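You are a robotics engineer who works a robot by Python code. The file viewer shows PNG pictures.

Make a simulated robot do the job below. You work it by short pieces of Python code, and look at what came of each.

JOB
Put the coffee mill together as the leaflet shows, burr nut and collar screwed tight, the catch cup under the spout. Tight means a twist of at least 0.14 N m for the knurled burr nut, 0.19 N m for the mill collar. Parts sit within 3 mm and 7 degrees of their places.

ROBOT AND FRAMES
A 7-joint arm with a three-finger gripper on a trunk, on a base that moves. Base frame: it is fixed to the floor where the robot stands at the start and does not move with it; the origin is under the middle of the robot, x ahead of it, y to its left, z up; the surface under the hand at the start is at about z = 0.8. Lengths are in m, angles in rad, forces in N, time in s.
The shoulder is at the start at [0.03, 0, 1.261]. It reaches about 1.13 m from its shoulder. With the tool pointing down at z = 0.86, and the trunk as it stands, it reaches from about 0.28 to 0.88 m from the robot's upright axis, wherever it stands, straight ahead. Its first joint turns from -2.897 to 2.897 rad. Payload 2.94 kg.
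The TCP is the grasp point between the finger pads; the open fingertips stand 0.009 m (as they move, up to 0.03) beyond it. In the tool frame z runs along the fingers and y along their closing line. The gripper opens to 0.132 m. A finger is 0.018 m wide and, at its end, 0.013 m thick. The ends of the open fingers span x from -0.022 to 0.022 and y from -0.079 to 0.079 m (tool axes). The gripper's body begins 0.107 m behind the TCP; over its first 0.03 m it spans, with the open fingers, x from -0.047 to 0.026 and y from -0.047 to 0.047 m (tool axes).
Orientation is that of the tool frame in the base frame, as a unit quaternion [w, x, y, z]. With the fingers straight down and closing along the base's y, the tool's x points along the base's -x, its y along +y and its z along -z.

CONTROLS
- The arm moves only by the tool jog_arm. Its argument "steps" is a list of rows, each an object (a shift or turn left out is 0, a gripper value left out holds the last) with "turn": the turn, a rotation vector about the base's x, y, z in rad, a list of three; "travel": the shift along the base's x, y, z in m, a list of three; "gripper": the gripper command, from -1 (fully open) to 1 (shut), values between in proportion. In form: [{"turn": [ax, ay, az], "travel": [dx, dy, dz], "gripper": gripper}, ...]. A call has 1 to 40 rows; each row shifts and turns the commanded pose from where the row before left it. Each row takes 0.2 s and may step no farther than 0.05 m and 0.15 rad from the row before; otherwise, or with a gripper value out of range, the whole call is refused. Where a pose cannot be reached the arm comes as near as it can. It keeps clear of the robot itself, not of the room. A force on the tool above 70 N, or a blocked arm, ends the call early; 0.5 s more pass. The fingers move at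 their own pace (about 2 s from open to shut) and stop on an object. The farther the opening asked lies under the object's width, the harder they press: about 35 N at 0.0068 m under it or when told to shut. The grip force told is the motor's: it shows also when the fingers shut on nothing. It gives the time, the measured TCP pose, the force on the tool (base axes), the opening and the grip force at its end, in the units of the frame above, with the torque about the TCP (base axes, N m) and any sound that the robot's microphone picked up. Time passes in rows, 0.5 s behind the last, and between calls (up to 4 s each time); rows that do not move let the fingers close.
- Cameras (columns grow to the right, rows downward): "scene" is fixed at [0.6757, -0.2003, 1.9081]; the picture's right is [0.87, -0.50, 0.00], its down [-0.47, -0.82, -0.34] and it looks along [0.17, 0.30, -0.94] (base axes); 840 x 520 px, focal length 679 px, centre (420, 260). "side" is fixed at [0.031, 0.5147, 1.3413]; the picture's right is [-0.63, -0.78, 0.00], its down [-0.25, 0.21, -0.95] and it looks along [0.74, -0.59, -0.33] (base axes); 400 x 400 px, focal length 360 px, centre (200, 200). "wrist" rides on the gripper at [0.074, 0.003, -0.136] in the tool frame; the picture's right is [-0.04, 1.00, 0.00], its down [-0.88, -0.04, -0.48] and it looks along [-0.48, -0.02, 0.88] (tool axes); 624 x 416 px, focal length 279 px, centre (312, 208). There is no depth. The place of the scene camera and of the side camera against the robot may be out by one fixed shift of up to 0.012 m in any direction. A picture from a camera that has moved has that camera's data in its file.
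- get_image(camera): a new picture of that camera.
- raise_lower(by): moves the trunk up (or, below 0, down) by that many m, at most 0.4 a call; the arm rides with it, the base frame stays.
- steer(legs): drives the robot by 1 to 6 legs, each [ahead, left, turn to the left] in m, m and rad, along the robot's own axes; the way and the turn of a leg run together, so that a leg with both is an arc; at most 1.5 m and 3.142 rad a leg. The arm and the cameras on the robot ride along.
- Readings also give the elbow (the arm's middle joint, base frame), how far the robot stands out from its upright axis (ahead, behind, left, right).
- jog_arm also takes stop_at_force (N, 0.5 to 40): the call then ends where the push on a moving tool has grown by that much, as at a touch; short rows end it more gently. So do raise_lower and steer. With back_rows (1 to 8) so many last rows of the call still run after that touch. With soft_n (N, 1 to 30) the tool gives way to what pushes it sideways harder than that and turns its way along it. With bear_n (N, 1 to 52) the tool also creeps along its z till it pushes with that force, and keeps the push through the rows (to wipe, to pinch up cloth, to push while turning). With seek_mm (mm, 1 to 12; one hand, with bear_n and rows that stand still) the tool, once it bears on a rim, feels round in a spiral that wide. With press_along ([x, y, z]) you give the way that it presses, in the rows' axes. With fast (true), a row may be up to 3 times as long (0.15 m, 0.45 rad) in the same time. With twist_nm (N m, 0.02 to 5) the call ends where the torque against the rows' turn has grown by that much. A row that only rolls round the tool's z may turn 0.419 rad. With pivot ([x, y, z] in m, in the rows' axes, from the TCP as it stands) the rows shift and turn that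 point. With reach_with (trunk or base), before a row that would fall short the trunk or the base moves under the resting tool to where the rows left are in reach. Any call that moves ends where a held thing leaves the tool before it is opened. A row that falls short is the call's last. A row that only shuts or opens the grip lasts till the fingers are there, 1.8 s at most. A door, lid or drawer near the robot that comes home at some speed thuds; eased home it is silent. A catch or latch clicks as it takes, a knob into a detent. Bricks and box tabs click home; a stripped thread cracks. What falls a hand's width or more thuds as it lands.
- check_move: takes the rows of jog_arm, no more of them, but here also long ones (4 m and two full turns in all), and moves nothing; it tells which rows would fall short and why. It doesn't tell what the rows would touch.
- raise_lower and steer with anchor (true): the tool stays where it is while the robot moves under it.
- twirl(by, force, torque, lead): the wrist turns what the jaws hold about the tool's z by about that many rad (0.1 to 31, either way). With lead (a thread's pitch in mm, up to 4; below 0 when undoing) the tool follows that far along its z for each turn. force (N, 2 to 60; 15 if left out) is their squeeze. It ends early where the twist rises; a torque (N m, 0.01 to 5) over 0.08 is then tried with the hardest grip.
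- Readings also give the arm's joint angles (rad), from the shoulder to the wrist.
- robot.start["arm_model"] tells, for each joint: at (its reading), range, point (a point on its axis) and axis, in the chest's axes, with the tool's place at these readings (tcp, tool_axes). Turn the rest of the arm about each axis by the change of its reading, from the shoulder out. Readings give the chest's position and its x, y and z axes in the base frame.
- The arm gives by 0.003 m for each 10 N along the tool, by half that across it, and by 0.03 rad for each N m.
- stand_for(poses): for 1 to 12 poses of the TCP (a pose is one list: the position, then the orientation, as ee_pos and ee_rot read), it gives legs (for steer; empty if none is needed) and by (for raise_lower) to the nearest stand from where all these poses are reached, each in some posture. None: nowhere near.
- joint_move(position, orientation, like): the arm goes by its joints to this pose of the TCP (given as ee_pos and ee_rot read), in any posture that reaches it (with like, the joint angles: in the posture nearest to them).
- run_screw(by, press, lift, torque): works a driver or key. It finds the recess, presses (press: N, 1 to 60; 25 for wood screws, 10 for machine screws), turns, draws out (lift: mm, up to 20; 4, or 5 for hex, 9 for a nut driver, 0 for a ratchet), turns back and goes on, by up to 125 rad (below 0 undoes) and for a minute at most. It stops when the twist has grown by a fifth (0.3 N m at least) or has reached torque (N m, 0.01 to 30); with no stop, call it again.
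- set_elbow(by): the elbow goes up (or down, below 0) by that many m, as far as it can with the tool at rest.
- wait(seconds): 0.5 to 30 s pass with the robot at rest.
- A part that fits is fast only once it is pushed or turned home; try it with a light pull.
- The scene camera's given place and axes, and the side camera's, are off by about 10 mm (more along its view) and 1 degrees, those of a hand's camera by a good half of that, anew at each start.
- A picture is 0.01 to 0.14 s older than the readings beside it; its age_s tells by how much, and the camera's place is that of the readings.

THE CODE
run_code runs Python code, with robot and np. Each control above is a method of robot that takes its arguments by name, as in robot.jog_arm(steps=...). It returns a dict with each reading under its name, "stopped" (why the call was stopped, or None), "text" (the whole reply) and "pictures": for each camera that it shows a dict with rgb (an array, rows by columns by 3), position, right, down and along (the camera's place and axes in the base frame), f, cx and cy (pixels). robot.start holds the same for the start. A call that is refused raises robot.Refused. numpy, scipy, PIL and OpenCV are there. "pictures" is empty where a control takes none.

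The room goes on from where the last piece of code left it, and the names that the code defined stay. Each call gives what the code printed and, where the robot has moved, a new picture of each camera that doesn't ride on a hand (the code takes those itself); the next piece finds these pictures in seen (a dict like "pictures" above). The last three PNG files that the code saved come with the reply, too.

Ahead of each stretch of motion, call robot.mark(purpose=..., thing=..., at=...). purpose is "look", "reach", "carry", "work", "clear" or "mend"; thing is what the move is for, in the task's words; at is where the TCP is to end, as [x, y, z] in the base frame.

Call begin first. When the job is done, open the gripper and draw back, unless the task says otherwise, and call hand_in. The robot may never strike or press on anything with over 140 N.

Request:
begin()

```text
The code runs in /workdir/runs/start0.
time_s: 0.0
ee_pos: [0.4251, -0.2611, 1.2476]
ee_rot: [-0.001, 0.0, 1.0, 0.0]
ft_force: [-0.3, -0.2, -1.4]
torque: [0.0, 0.0, 0.0]
gripper_width: 0.132
grasp_force: 0.1
joint angles: [0.59, -0.042, 0.314, 1.82, 0.002, 1.047, -0.59]
elbow: [0.108, -0.0487, 1.6894]
trunk travel left (down, up): [-0.325, 0.215]
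robot x, y, heading: [0.0016, 0.002, -0.006]
stands out: [0.488, 0.294, 0.273, 0.35]
chest position: [0.0026, -0.0001, 1.2607]
chest axes: [[1.0, 0.0, -0.0029], [0.0, 1.0, 0.0006], [0.0029, -0.0006, 1.0]]
at 0 s; pictures: scene, side
```

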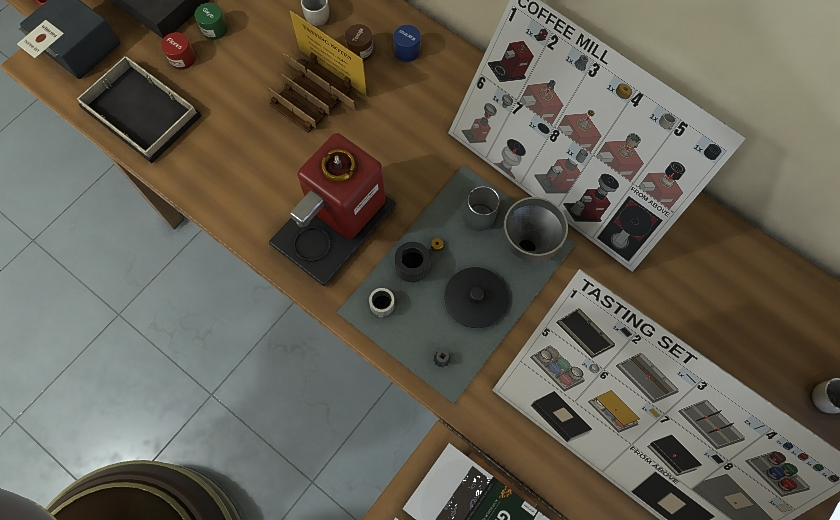

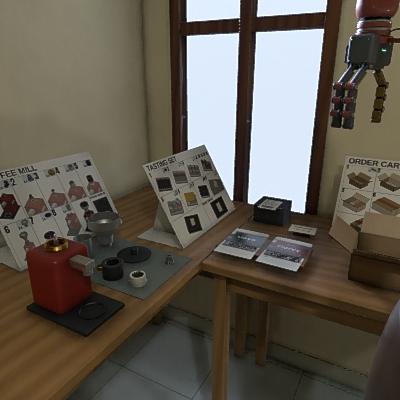

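```python
import os
from PIL import Image
print(robot.start.keys())
for k,v in robot.start.items():
    if k not in ('pictures',): print(k, v)
print({k:{kk:vv for kk,vv in v.items() if kk!='rgb'} for k,v in robot.start['pictures'].items()})
S=robot.start['pictures']
def crop(p,box,s,name):
    im=Image.fromarray(p['rgb'] if isinstance(p,dict) else p).crop(box)
    im=im.resize((int(im.width*s),int(im.height*s)),Image.LANCZOS); im.save(name); return im
crop(S['scene'],(440,0,760,280),4,'a.png')
crop(S['scene'],(260,120,590,410),4,'b.png')
w=robot.get_image(camera='wrist')
print(w.keys()); print(w['text'])
Image.fromarray(w['pictures']['wrist']['rgb']).resize((1248,832),Image.LANCZOS).save('c.png')
```

```text
dict_keys(['stopped', 'text', 'time_s', 'ee_pos', 'ee_rot', 'ft_force', 'torque', 'gripper_width', 'grasp_force', 'joint angles', 'elbow', 'trunk travel left (down, up)', 'robot x, y, heading', 'stands out', 'chest position', 'chest axes', 'pictures', 'arm_model'])
stopped None
text time_s: 0.0
ee_pos: [0.4251, -0.2611, 1.2476]
ee_rot: [-0.001, 0.0, 1.0, 0.0]
ft_force: [-0.3, -0.2, -1.4]
torque: [0.0, 0.0, 0.0]
gripper_width: 0.132
grasp_force: 0.1
joint angles: [0.59, -0.042, 0.314, 1.82, 0.002, 1.047, -0.59]
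elbow: [0.108, -0.0487, 1.6894]
trunk travel left (down, up): [-0.325, 0.215]
robot x, y, heading: [0.0016, 0.002, -0.006]
stands out: [0.488, 0.294, 0.273, 0.35]
chest position: [0.0026, -0.0001, 1.2607]
chest axes: [[1.0, 0.0, -0.0029], [0.0, 1.0, 0.0006], [0.0029, -0.0006, 1.0]]
time_s 0.0
ee_pos [0.4251, -0.2611, 1.2476]
ee_rot [-0.001, 0.0, 1.0, 0.0]
ft_force [-0.3, -0.2, -1.4]
torque [0.0, 0.0, 0.0]
gripper_width 0.132
grasp_force 0.1
joint angles [0.59, -0.042, 0.314, 1.82, 0.002, 1.047, -0.59]
elbow [0.108, -0.0487, 1.6894]
trunk travel left (down, up) [-0.325, 0.215]
robot x, y, heading [0.0016, 0.002, -0.006]
stands out [0.488, 0.294, 0.273, 0.35]
chest position [0.0026, -0.0001, 1.2607]
chest axes [[1.0, 0.0, -0.0029], [0.0, 1.0, 0.0006], [0.0029, -0.0006, 1.0]]
arm_model {'at': [0.5894, -0.04171, 0.31486, 1.82038, 0.00122, 1.04632, -0.58992], 'range': [[-2.86234, 2.86234], [-1.46608, 2.05949], [-0.45379, 1.65806], [0.03491, 2.56563], [-2.86234, 2.86234], [-2.00713, 2.00713], [-3.00197, 3.00197]], 'point': [[0.0268, 0.0007, -0.1768], [0.0263, 0.0008, 0.0012], [0.0179, 0.0061, 0.2245], [0.1007, -0.0495, 0.4289], [0.2132, -0.1247, 0.3993], [0.4158, -0.2599, 0.2599], [0.4161, -0.26, 0.1899]], 'axis': [[0.0029, -0.0006, -1.0], [0.5558, 0.8313, 0.0011], [0.5558, 0.8313, 0.0011], [0.5558, 0.8313, 0.0011], [0.7217, -0.4819, -0.4969], [0.5563, 0.831, 0.0021], [0.0048, -0.0007, -1.0]], 'slides': [False, False, False, False, False, False, False], 'tcp': [0.4171, -0.2601, -0.0081], 'tool_axes': [[-1.0, 0.0, -0.0048], [0.0, 1.0, -0.0007], [0.0048, -0.0007, -1.0]]}
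{'scene': {'position': array([ 0.6757, -0.2003,  1.9081]), 'right': array([ 0.8688, -0.4951,  0.    ]), 'down': array([-0.4651, -0.8162, -0.3429]), 'along': array([ 0.1698,  0.2979, -0.9394]), 'f': 678.8, 'cx': 420.0, 'cy': 260.0, 'age_s': 0.103}, 'wrist': {'position': array([ 0.3511, -0.2581,  1.3844]), 'right': array([4.400e-02, 9.991e-01, 4.000e-04]), 'down': array([ 0.8792, -0.0389,  0.4748]), 'along': array([ 0.4744, -0.0206, -0.88  ]), 'f': 279.1, 'cx': 312.0, 'cy': 208.0, 'age_s': 0.028}, 'side': {'position': array([0.031 , 0.5147, 1.3413]), 'right': array([-0.6282, -0.7781,  0.    ]), 'down': array([-0.2542,  0.2052, -0.9451]), 'along': array([ 0.7354, -0.5937, -0.3267]), 'f': 359.5, 'cx': 200.0, 'cy': 200.0, 'age_s': 0.079}}
dict_keys(['stopped', 'text', 'taken', 'pictures'])
taken
at 0 s; pictures: a.png, b.png, c.png
```

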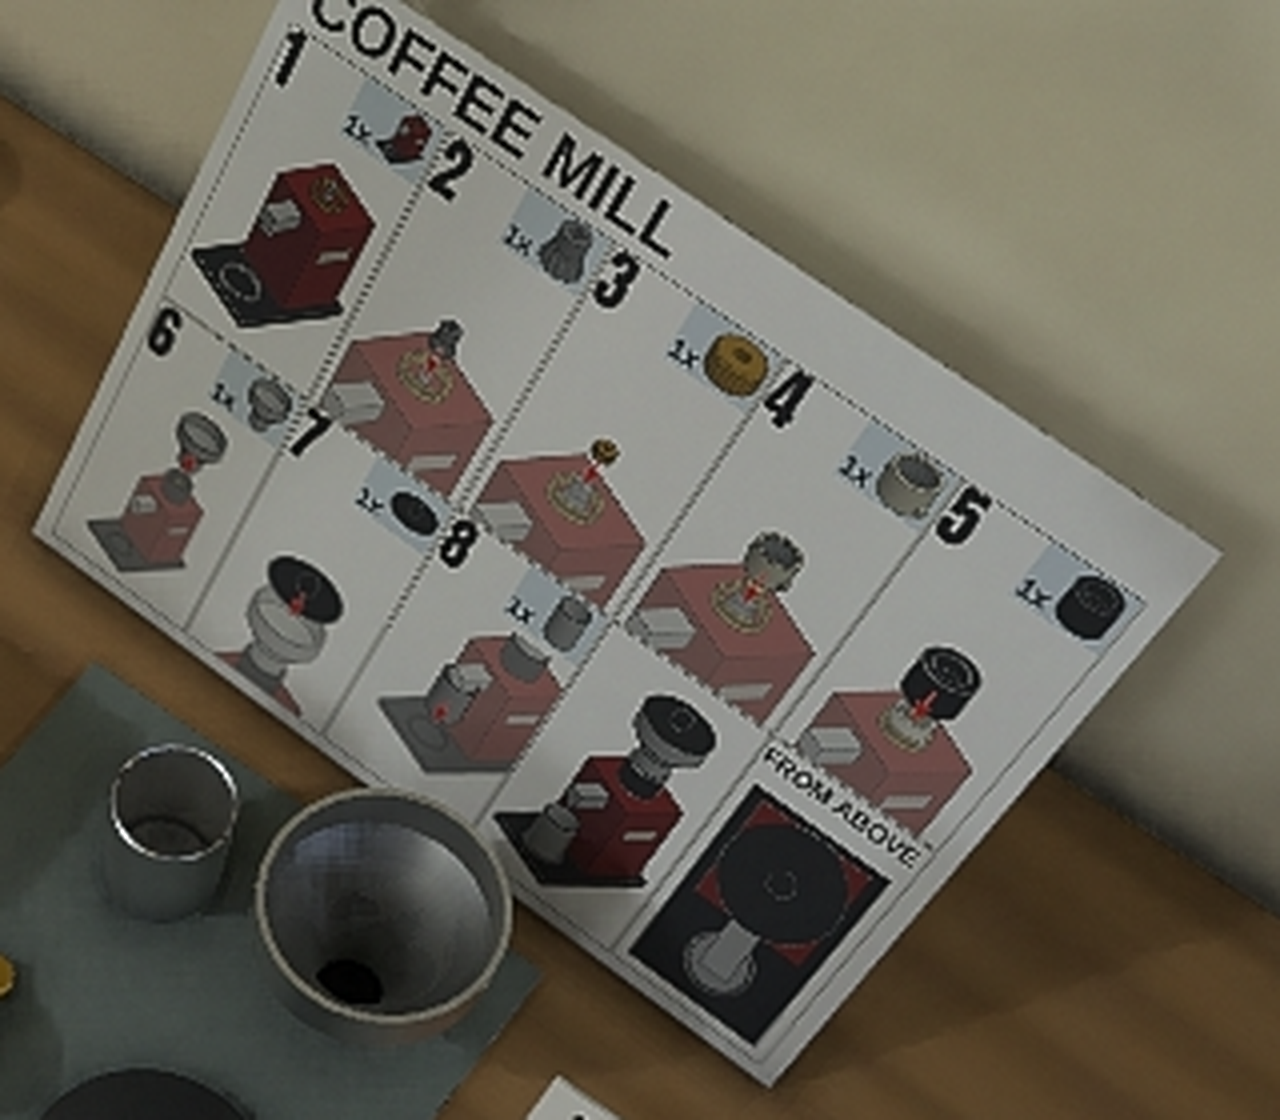

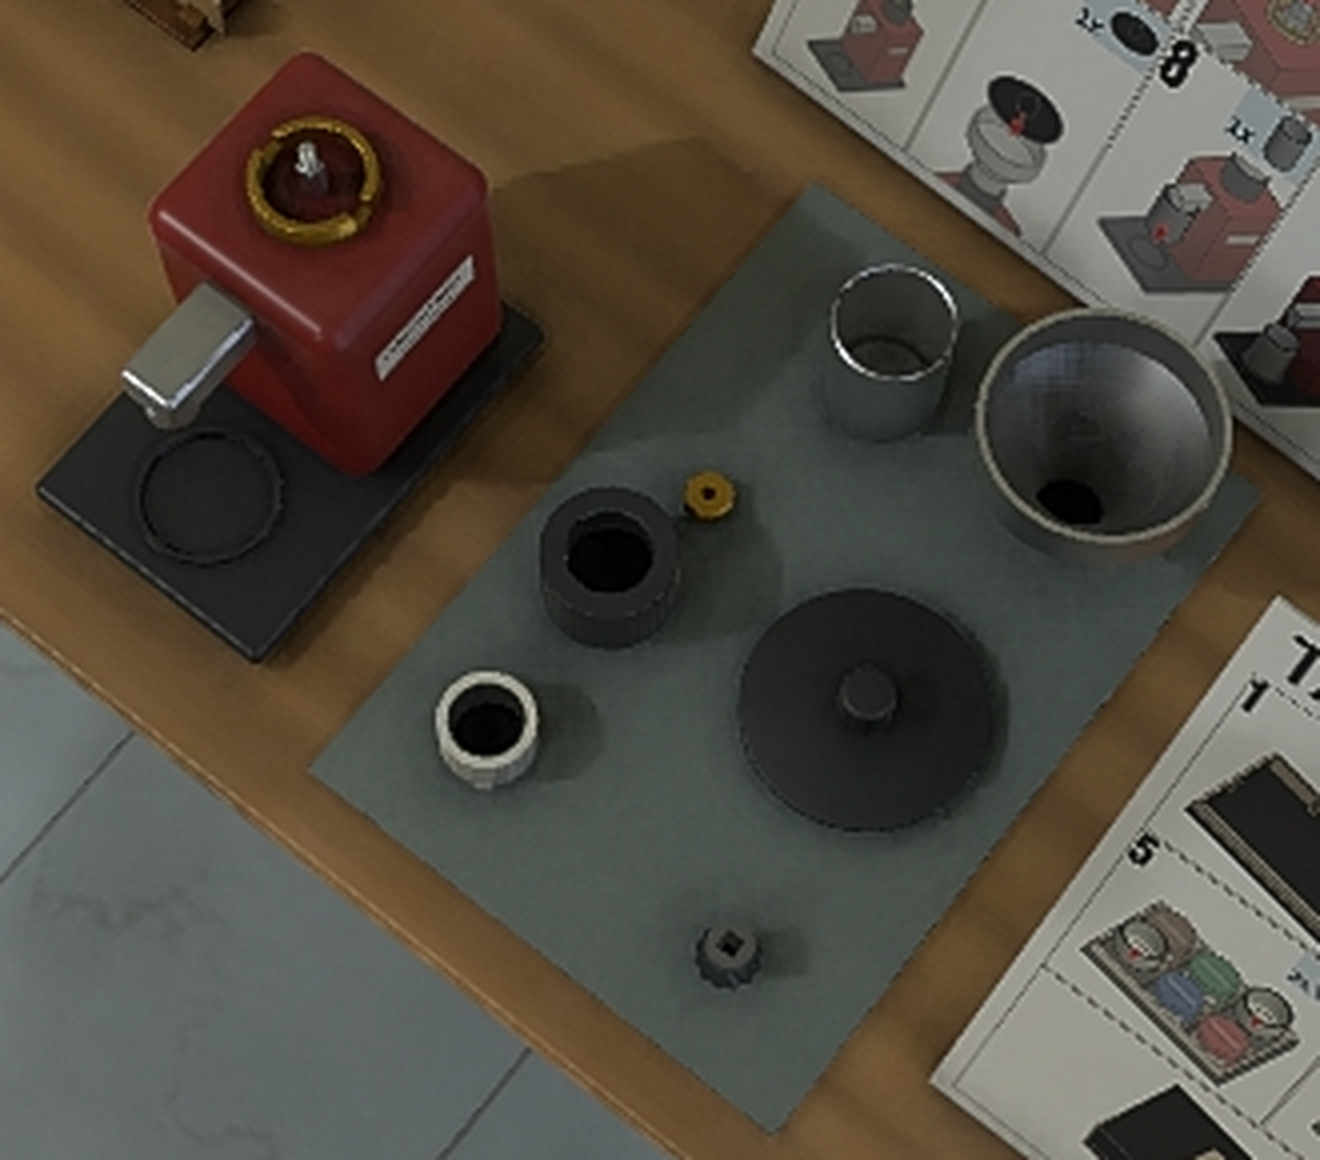

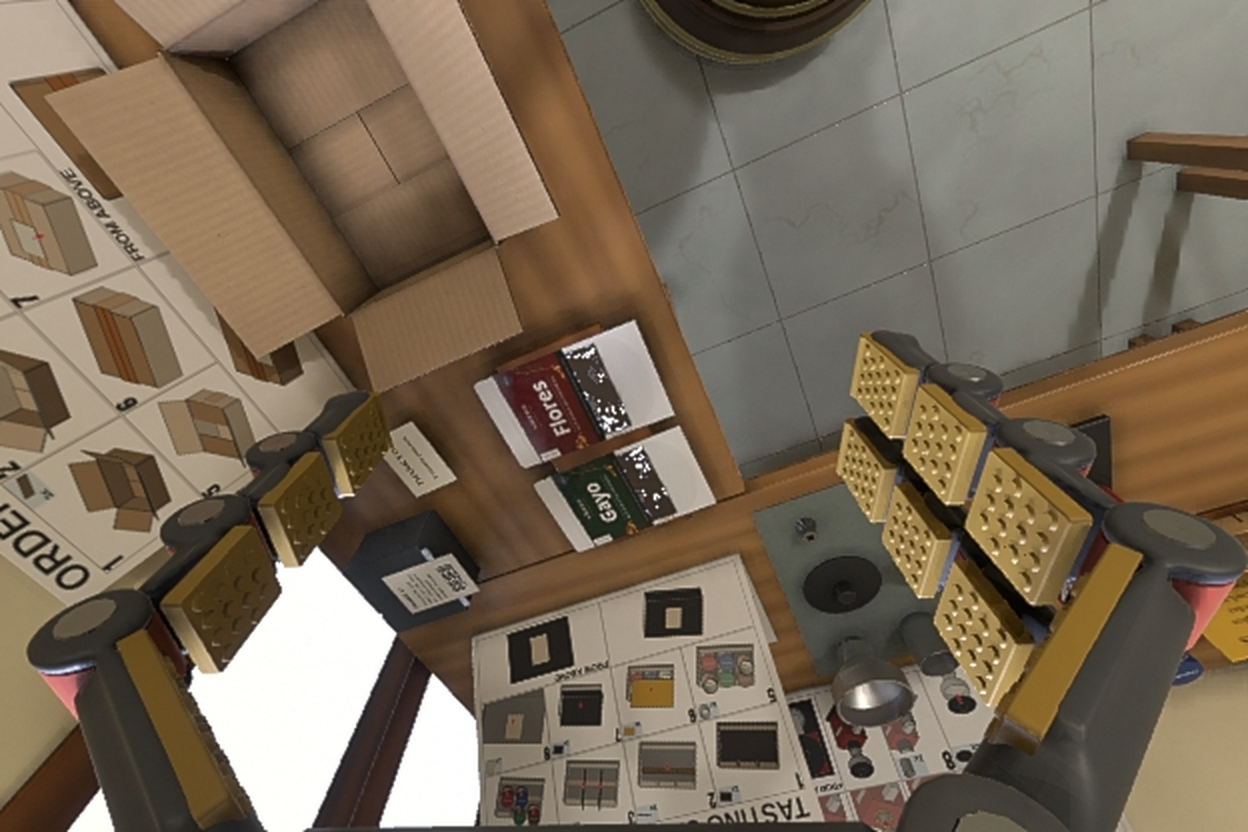

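```python
def avg(cam,n=8):
    ims=[];p=None
    for i in range(n):
        p=robot.get_image(camera=cam)['pictures'][cam]; ims.append(p['rgb'].astype(float))
    q=dict(p); q['rgb']=np.clip(np.mean(ims,0),0,255).astype(np.uint8); q['f32']=np.mean(ims,0); return q
sc0=avg('scene'); sd0=avg('side')
crop(sd0,(0,140,210,350),6,'a.png')
def gam(p,g=0.6):
    a=p['f32'] if 'f32' in p else p['rgb'].astype(float)
    return (255*(a/255)**g).astype(np.uint8)
crop(gam(sc0),(290,120,400,240),10,'b.png')
crop(gam(sc0),(350,220,480,380),8,'c.png')
```

```text
at 0 s; pictures: a.png, b.png, c.png
```

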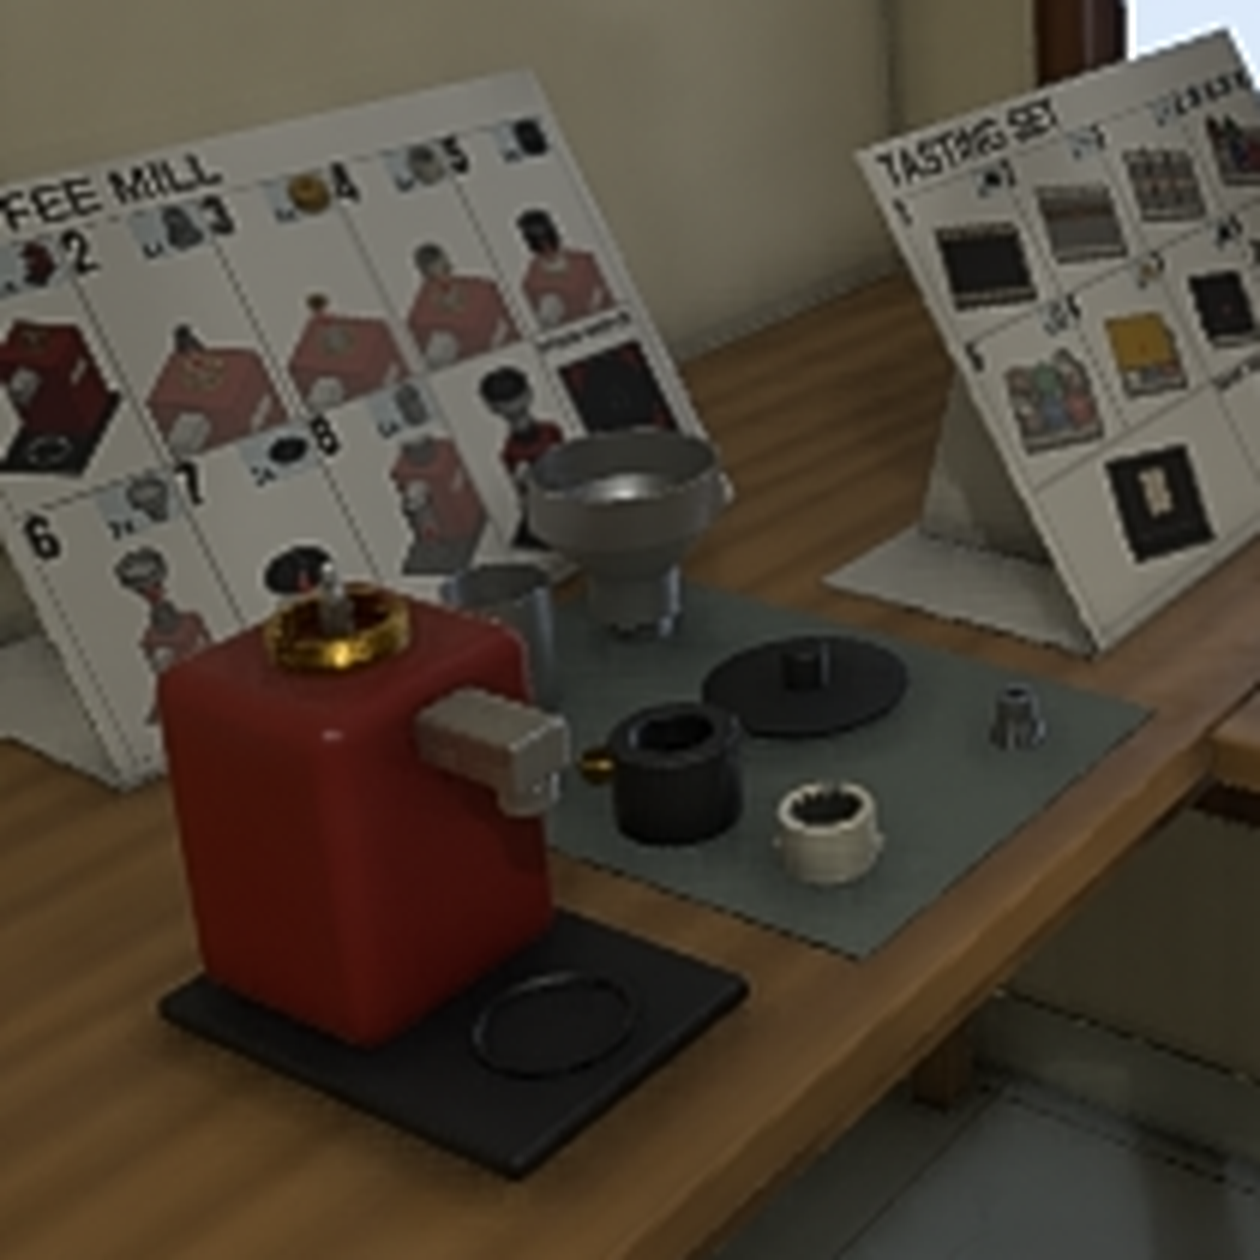

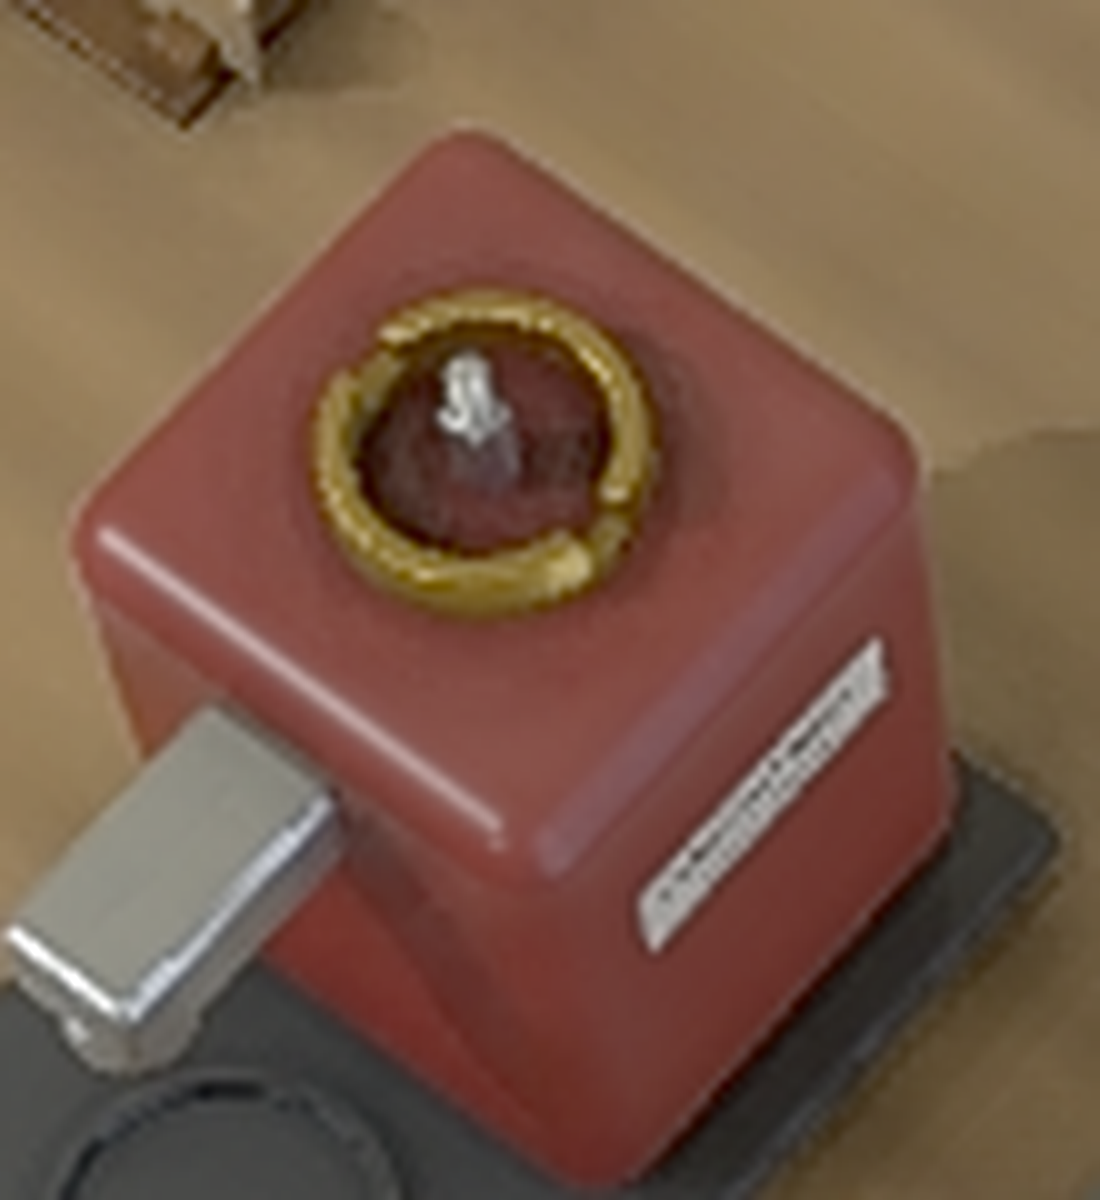

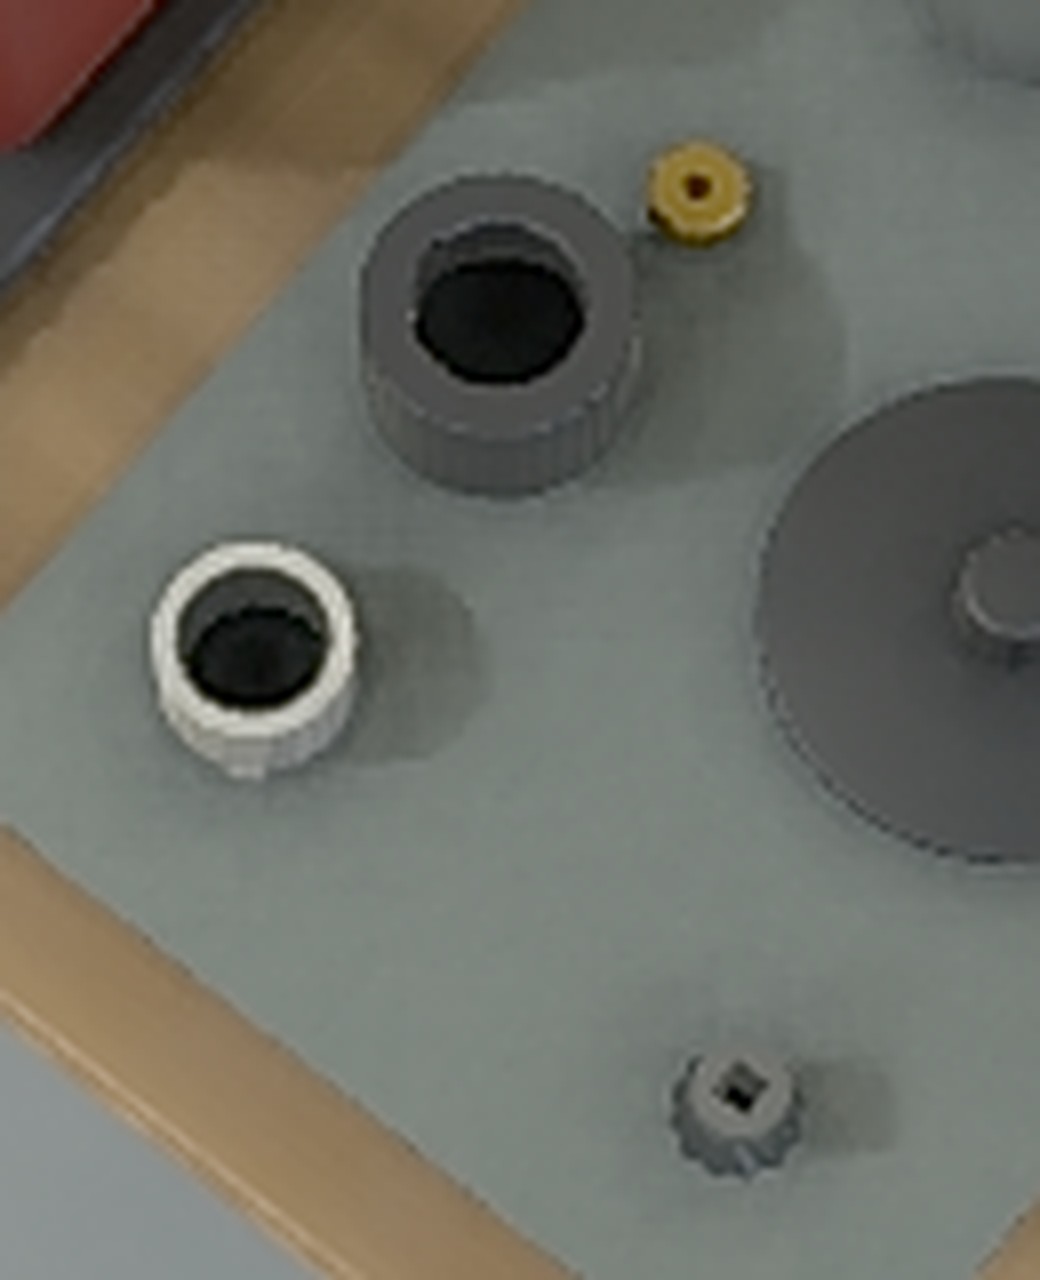

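```python
from scipy.spatial.transform import Rotation as Rot
np.set_printoptions(precision=4,suppress=True,linewidth=150)
def ray(p,uv):
    d=np.array(p['along'])+np.array(p['right'])*(uv[0]-p['cx'])/p['f']+np.array(p['down'])*(uv[1]-p['cy'])/p['f']
    return np.array(p['position']),d/np.linalg.norm(d)
def onz(p,uv,z):
    o,d=ray(p,uv); return o+d*(z-o[2])/d[2]
def proj(p,X):
    X=np.asarray(X,float)-p['position']; z=X@p['along']
    return np.stack([p['cx']+p['f']*(X@p['right'])/z,p['cy']+p['f']*(X@p['down'])/z],-1)
def tri(*obs):
    A=np.zeros((3,3));b=np.zeros(3)
    for p,uv in obs:
        o,d=ray(p,uv);M=np.eye(3)-np.outer(d,d);A+=M;b+=M@o
    X=np.linalg.solve(A,b)
    return X,[np.round(proj(p,X)-uv,1) for p,uv in obs]
pts={'cone':((442.5,356.5),(169.3,255.3)),'ring':((381.75,299.75),(137.8,274.2)),'collar':((412.4,257.9),(112.5,261.7)),
'nut':((437.25,243.25),(99.7,266.7)),'shaft':((336.5,156.5),(54.7,234.5)),'seat':((338.2,164.5),(56.2,242.8)),
'hopper':((535.75,226.25),(104.2,217.8)),'cup':((483.25,200.5),(82.8,237.5)),'knob':((476.75,292.5),(133.8,248)),'cupring':((312.5,244.25),(92.2,310.5)),
'matFL':((337.5,312.5),(143.3,299.5)),'matFR':((453.5,403.5),(192,258.3)),'baseFL':((269.3,242),(85.8,335)),'baseFR':((324,284.5),(124.5,305))}
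for k,(a,b) in pts.items(): print(k,*tri((sc0,a),(sd0,b)))
crop(gam(sc0,.8),(490,10,640,150),8,'a.png')
crop(gam(sc0,.8),(590,80,750,230),8,'b.png')
crop(gam(sc0,.8),(450,85,680,280),6,'c.png')
```

```text
cone [ 0.8232 -0.0163  0.8388] [array([ 0.7, -3.9]), array([2.1, 0.4])]
ring [0.783  0.1131 0.8421] [array([ 0.5, -3.3]), array([2. , 0.5])]
collar [0.8597 0.147  0.858 ] [array([ 0.3, -3.3]), array([2. , 0.5])]
nut [0.9166 0.1615 0.8223] [array([ 0.3, -3.6]), array([2.1, 0.6])]
shaft [0.8151 0.2997 0.999 ] [array([-0.1, -3.1]), array([2. , 0.8])]
seat [0.8147 0.2984 0.9778] [array([-0.1, -3.6]), array([2.3, 0.8])]
hopper [1.048  0.0793 0.9112] [array([ 0.2, -3.6]), array([1.7, 0.6])]
cup [1.0075 0.1691 0.8833] [array([ 0.1, -3.3]), array([1.8, 0.6])]
knob [0.9245 0.0465 0.8428] [array([ 0.4, -3.2]), array([1.7, 0.4])]
cupring [0.7288 0.2637 0.8276] [array([ 0.3, -3.5]), array([2.5, 0.6])]
matFL [0.7115 0.1392 0.8131] [array([ 0.6, -3.6]), array([2.4, 0.5])]
matFR [ 0.8039 -0.0862  0.8135] [array([ 0.9, -4.1]), array([2.1, 0.3])]
baseFL [0.6659 0.306  0.8218] [array([ 0.3, -3. ]), array([2.4, 0.6])]
baseFR [0.7131 0.1911 0.8194] [array([ 0.4, -2.9]), array([2. , 0.5])]
at 0 s; pictures: a.png, b.png, c.png
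```

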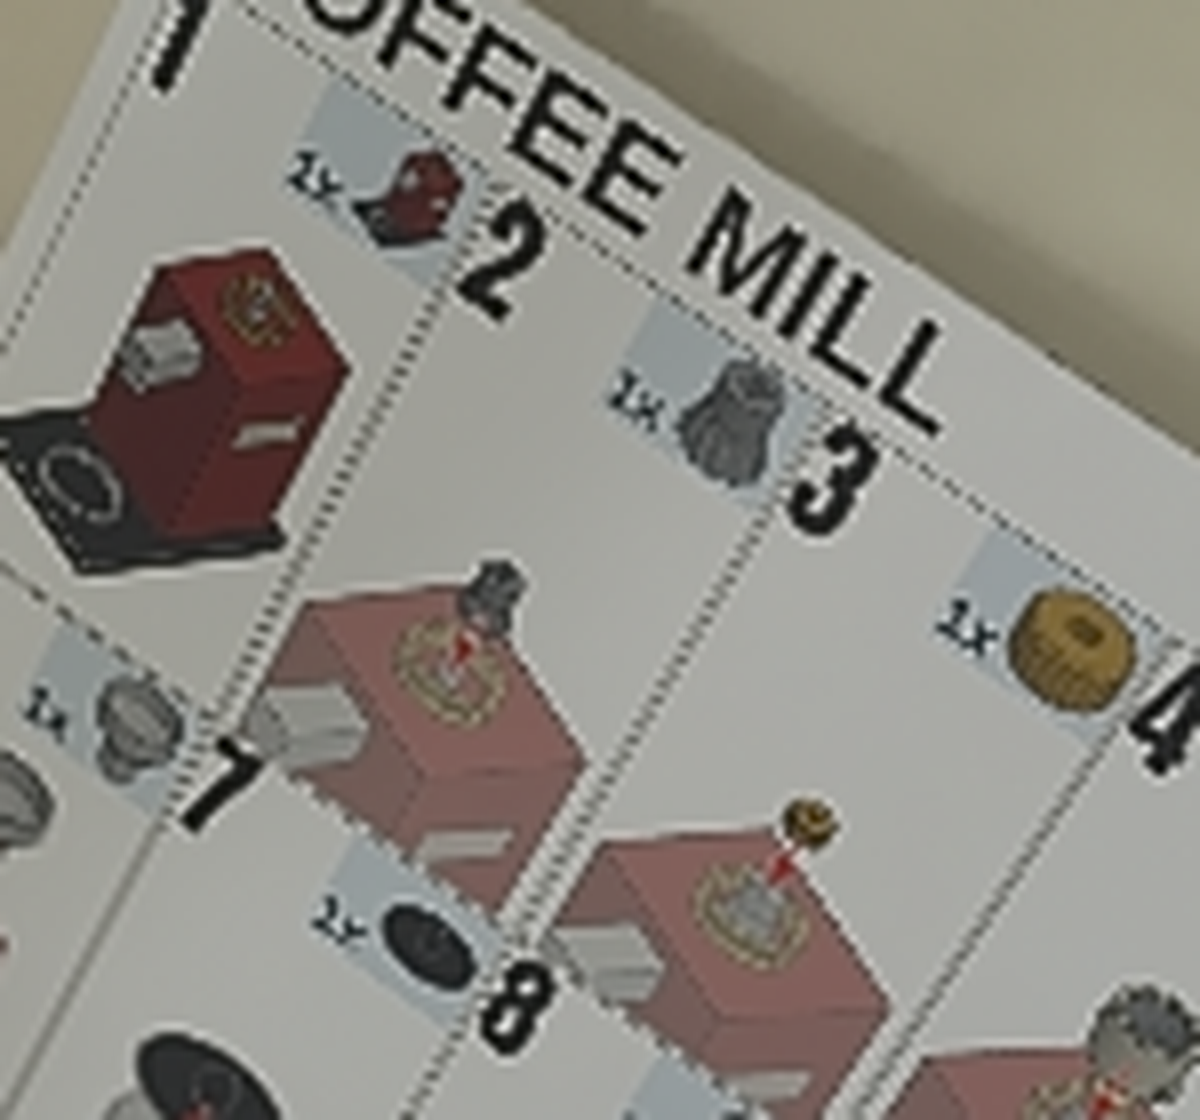

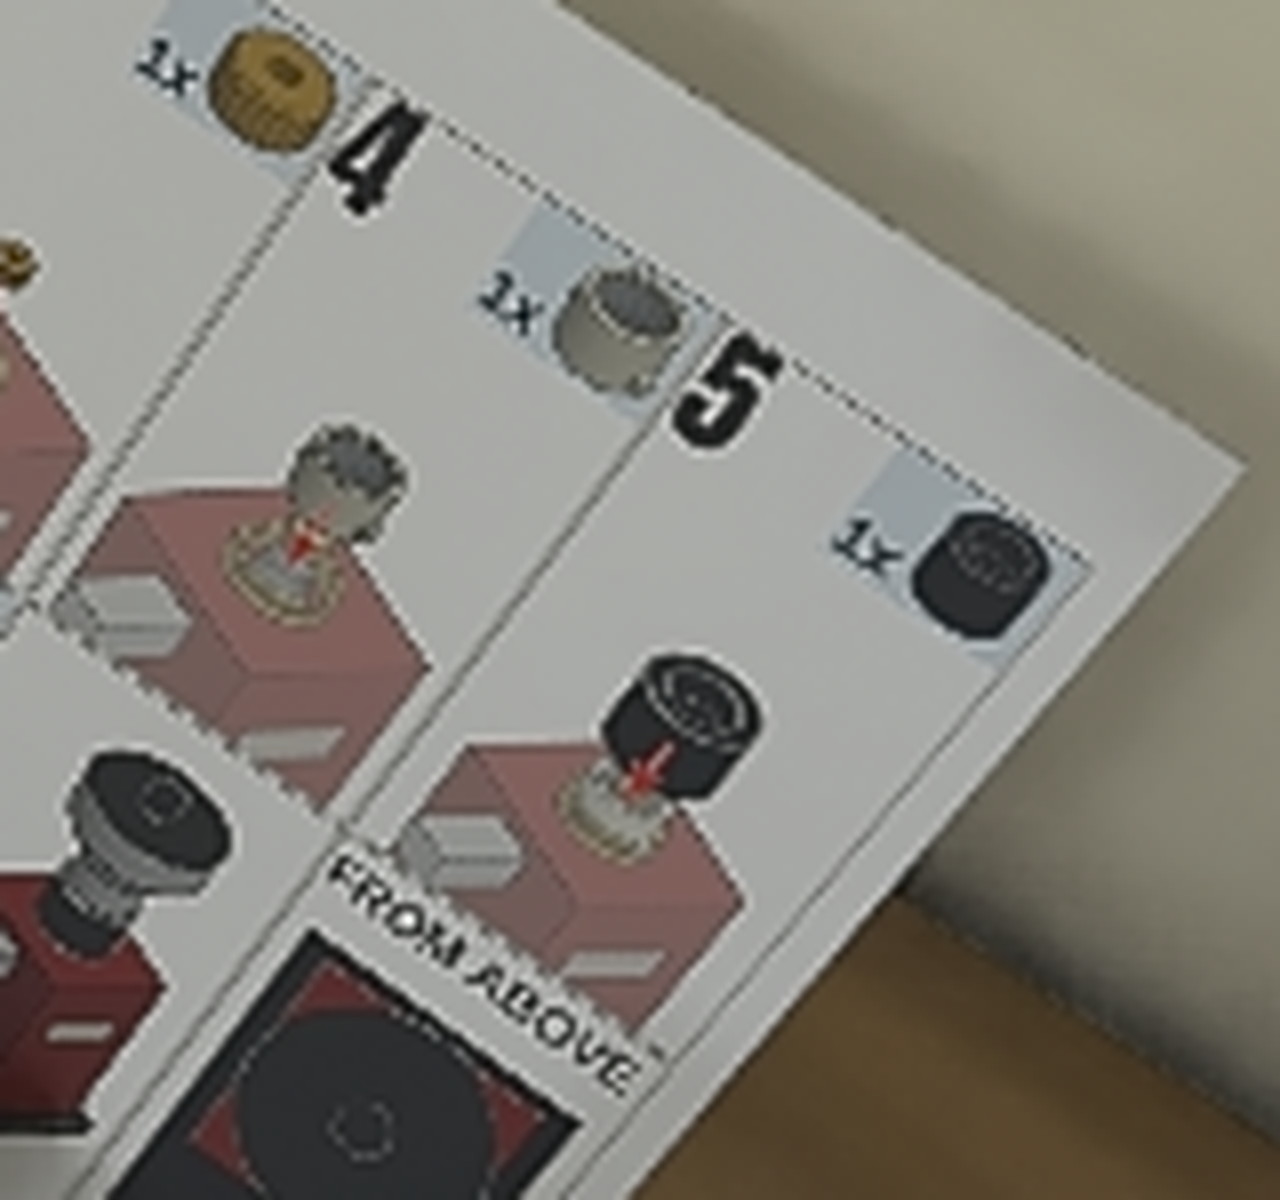

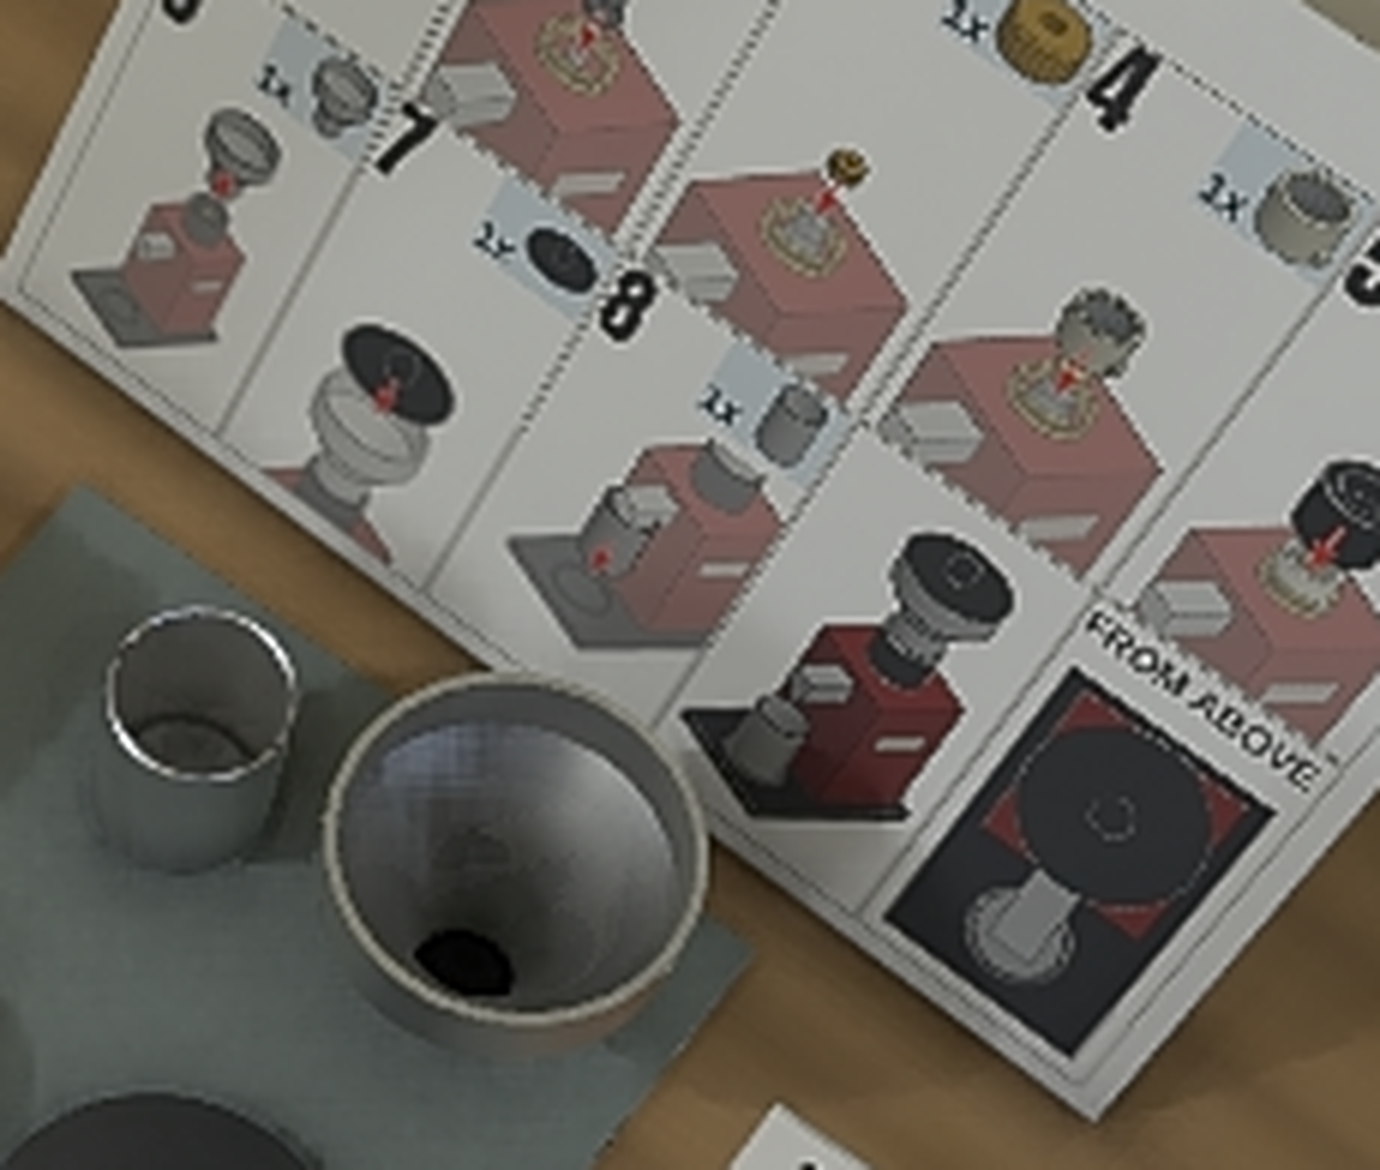

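```python
for n,uv in {'edge1':(100,142),'edge2':(300,305),'corner':(442,420),'edgeR':(366,515),'tast_bl':(494,392),'mill_bl':(449,133),'mill_br':(632,271)}.items(): print(n,onz(sc0,uv,0.81))
print('tast top',tri((sc0,(580,269)),(sd0,(142.7,165.3))))
print('mill top r',tri((sc0,(745,138)),(sd0,(88,151.5))))
print('spout tip',tri((sc0,(302.5,222)),(sd0,(95,261))))
def Rdown(yaw,tilt=0.0):
    # fingers down; tilt>0 leans the fingers forward (away from the robot)
    R0=np.array([[-1,0,0],[0,1,0],[0,0,-1.]])
    return Rot.from_euler('z',yaw).as_matrix()@Rot.from_euler('y',-tilt).as_matrix()@R0
def quat(R):
    q=Rot.from_matrix(R).as_quat(); return [q[3],q[0],q[1],q[2]]
def Rq(q): return Rot.from_quat([q[1],q[2],q[3],q[0]]).as_matrix()
P=[[0.823,-0.016,0.83],[0.917,0.16,0.83],[1.048,0.079,0.89],[1.048,0.079,1.05],[0.815,0.30,1.17],[0.815,0.3,0.99]]
poses=[p+quat(Rdown(0.38)) for p in P]+[[0.729,0.264,0.86]+quat(Rdown(0.38,0.7)),[0.66,0.236,0.86]+quat(Rdown(0.38,0.7)),[1.0075,0.169,0.86]+quat(Rdown(0.38,0.7))]
print(robot.stand_for(poses=[[float(x) for x in p] for p in poses])['text'])
crop(gam(sd0,.7),(310,0,400,140),8,'a.png')
```

```text
edge1 [0.4773 0.6399 0.81  ]
edge2 [0.659  0.1778 0.81  ]
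corner [ 0.7708 -0.104   0.81  ]
edgeR [ 0.5996 -0.1688  0.81  ]
tast_bl [ 0.8657 -0.1073  0.81  ]
mill_bl [1.0445 0.3385 0.81  ]
mill_br [ 1.1796 -0.0492  0.81  ]
tast top (array([ 1.0054, -0.0452,  1.0721]), [array([ 0.3, -3.8]), array([1.5, 0.5])])
mill top r (array([1.3185, 0.0032, 1.0719]), [array([ 0.2, -4.7]), array([1.7, 0.8])])
spout tip (array([0.7247, 0.2486, 0.9531]), [array([ 0.1, -2.3]), array([1.6, 0.5])])
legs: [[0.375, -0.075, 0.0]]
by: 0.0
at 0 s; pictures: scene, side, a.png
```

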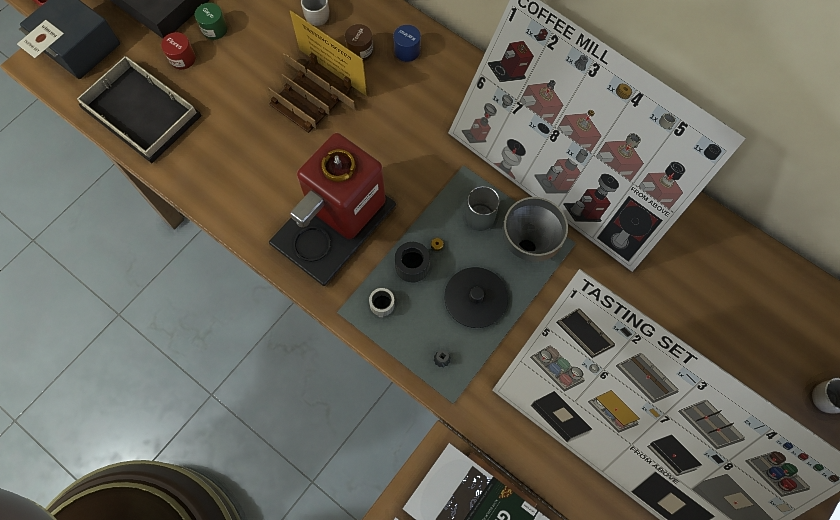

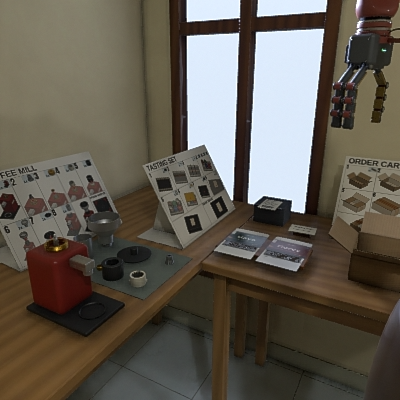

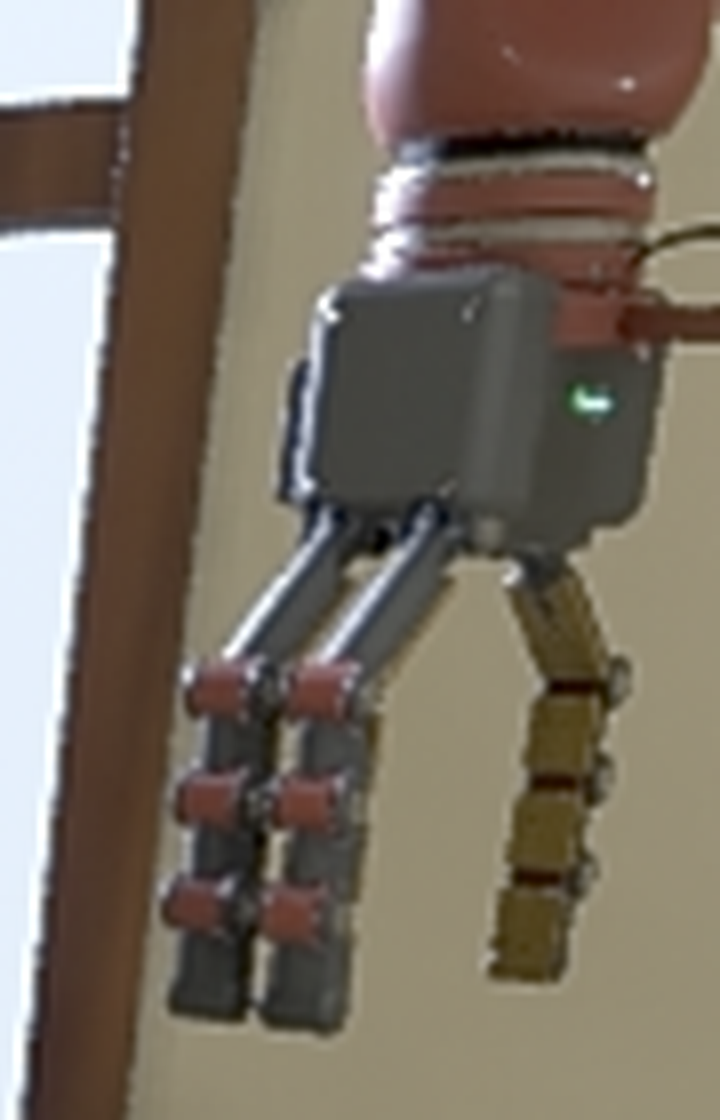

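```python
def test_stand(sx,sy,h,plist):
    Rz=Rot.from_euler('z',-h).as_matrix()
    out=[]
    for p,R in plist:
        q=Rz@(np.array(p)-[sx,sy,0]); out.append([float(x) for x in list(q)+quat(Rz@R)])
    return robot.stand_for(poses=out)['text'].replace('\n',' ')
PL=[(p,Rdown(0.38)) for p in [[0.823,-0.016,0.83],[1.048,0.079,0.89],[1.048,0.079,1.12],[0.815,0.30,1.2],[0.815,0.3,0.99],[0.917,0.16,0.83]]]
for t in (0.5,0.7,0.9):
    PC=[([0.729,0.264,0.87],Rdown(0.38,t)),([0.66,0.236,0.88],Rdown(0.38,t)),([1.0075,0.169,0.87],Rdown(0.38,t))]
    for s in [(0.2,0.06),(0.24,0.075),(0.28,0.09),(0.32,0.1)]:
        print(t,s,test_stand(*s,0.38,PL+PC))
```

```text
0.5 (0.2, 0.06) legs: [[0.15, -0.15, 0.0]] by: 0.0
0.5 (0.24, 0.075) legs: [[0.075, -0.075, 0.0]] by: 0.0
0.5 (0.28, 0.09) legs: [[0.075, -0.15, 0.0]] by: 0.0
0.5 (0.32, 0.1) legs: [[0.0, -0.075, 0.0]] by: 0.0
0.7 (0.2, 0.06) legs: [[0.15, -0.15, 0.0]] by: 0.0
0.7 (0.24, 0.075) legs: [[0.075, -0.15, 0.0]] by: 0.0
0.7 (0.28, 0.09) legs: [[0.075, -0.15, 0.0]] by: 0.0
0.7 (0.32, 0.1) legs: [[0.0, -0.15, 0.0]] by: 0.0
0.9 (0.2, 0.06) legs: [[0.075, -0.15, 0.0]] by: 0.0
0.9 (0.24, 0.075) legs: [[0.075, -0.15, 0.0]] by: 0.0
0.9 (0.28, 0.09) legs: [[0.0, -0.15, 0.0]] by: 0.0
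0.9 (0.32, 0.1) legs: [[0.0, -0.15, 0.0]] by: 0.0
at 0 s; pictures: scene, side
```

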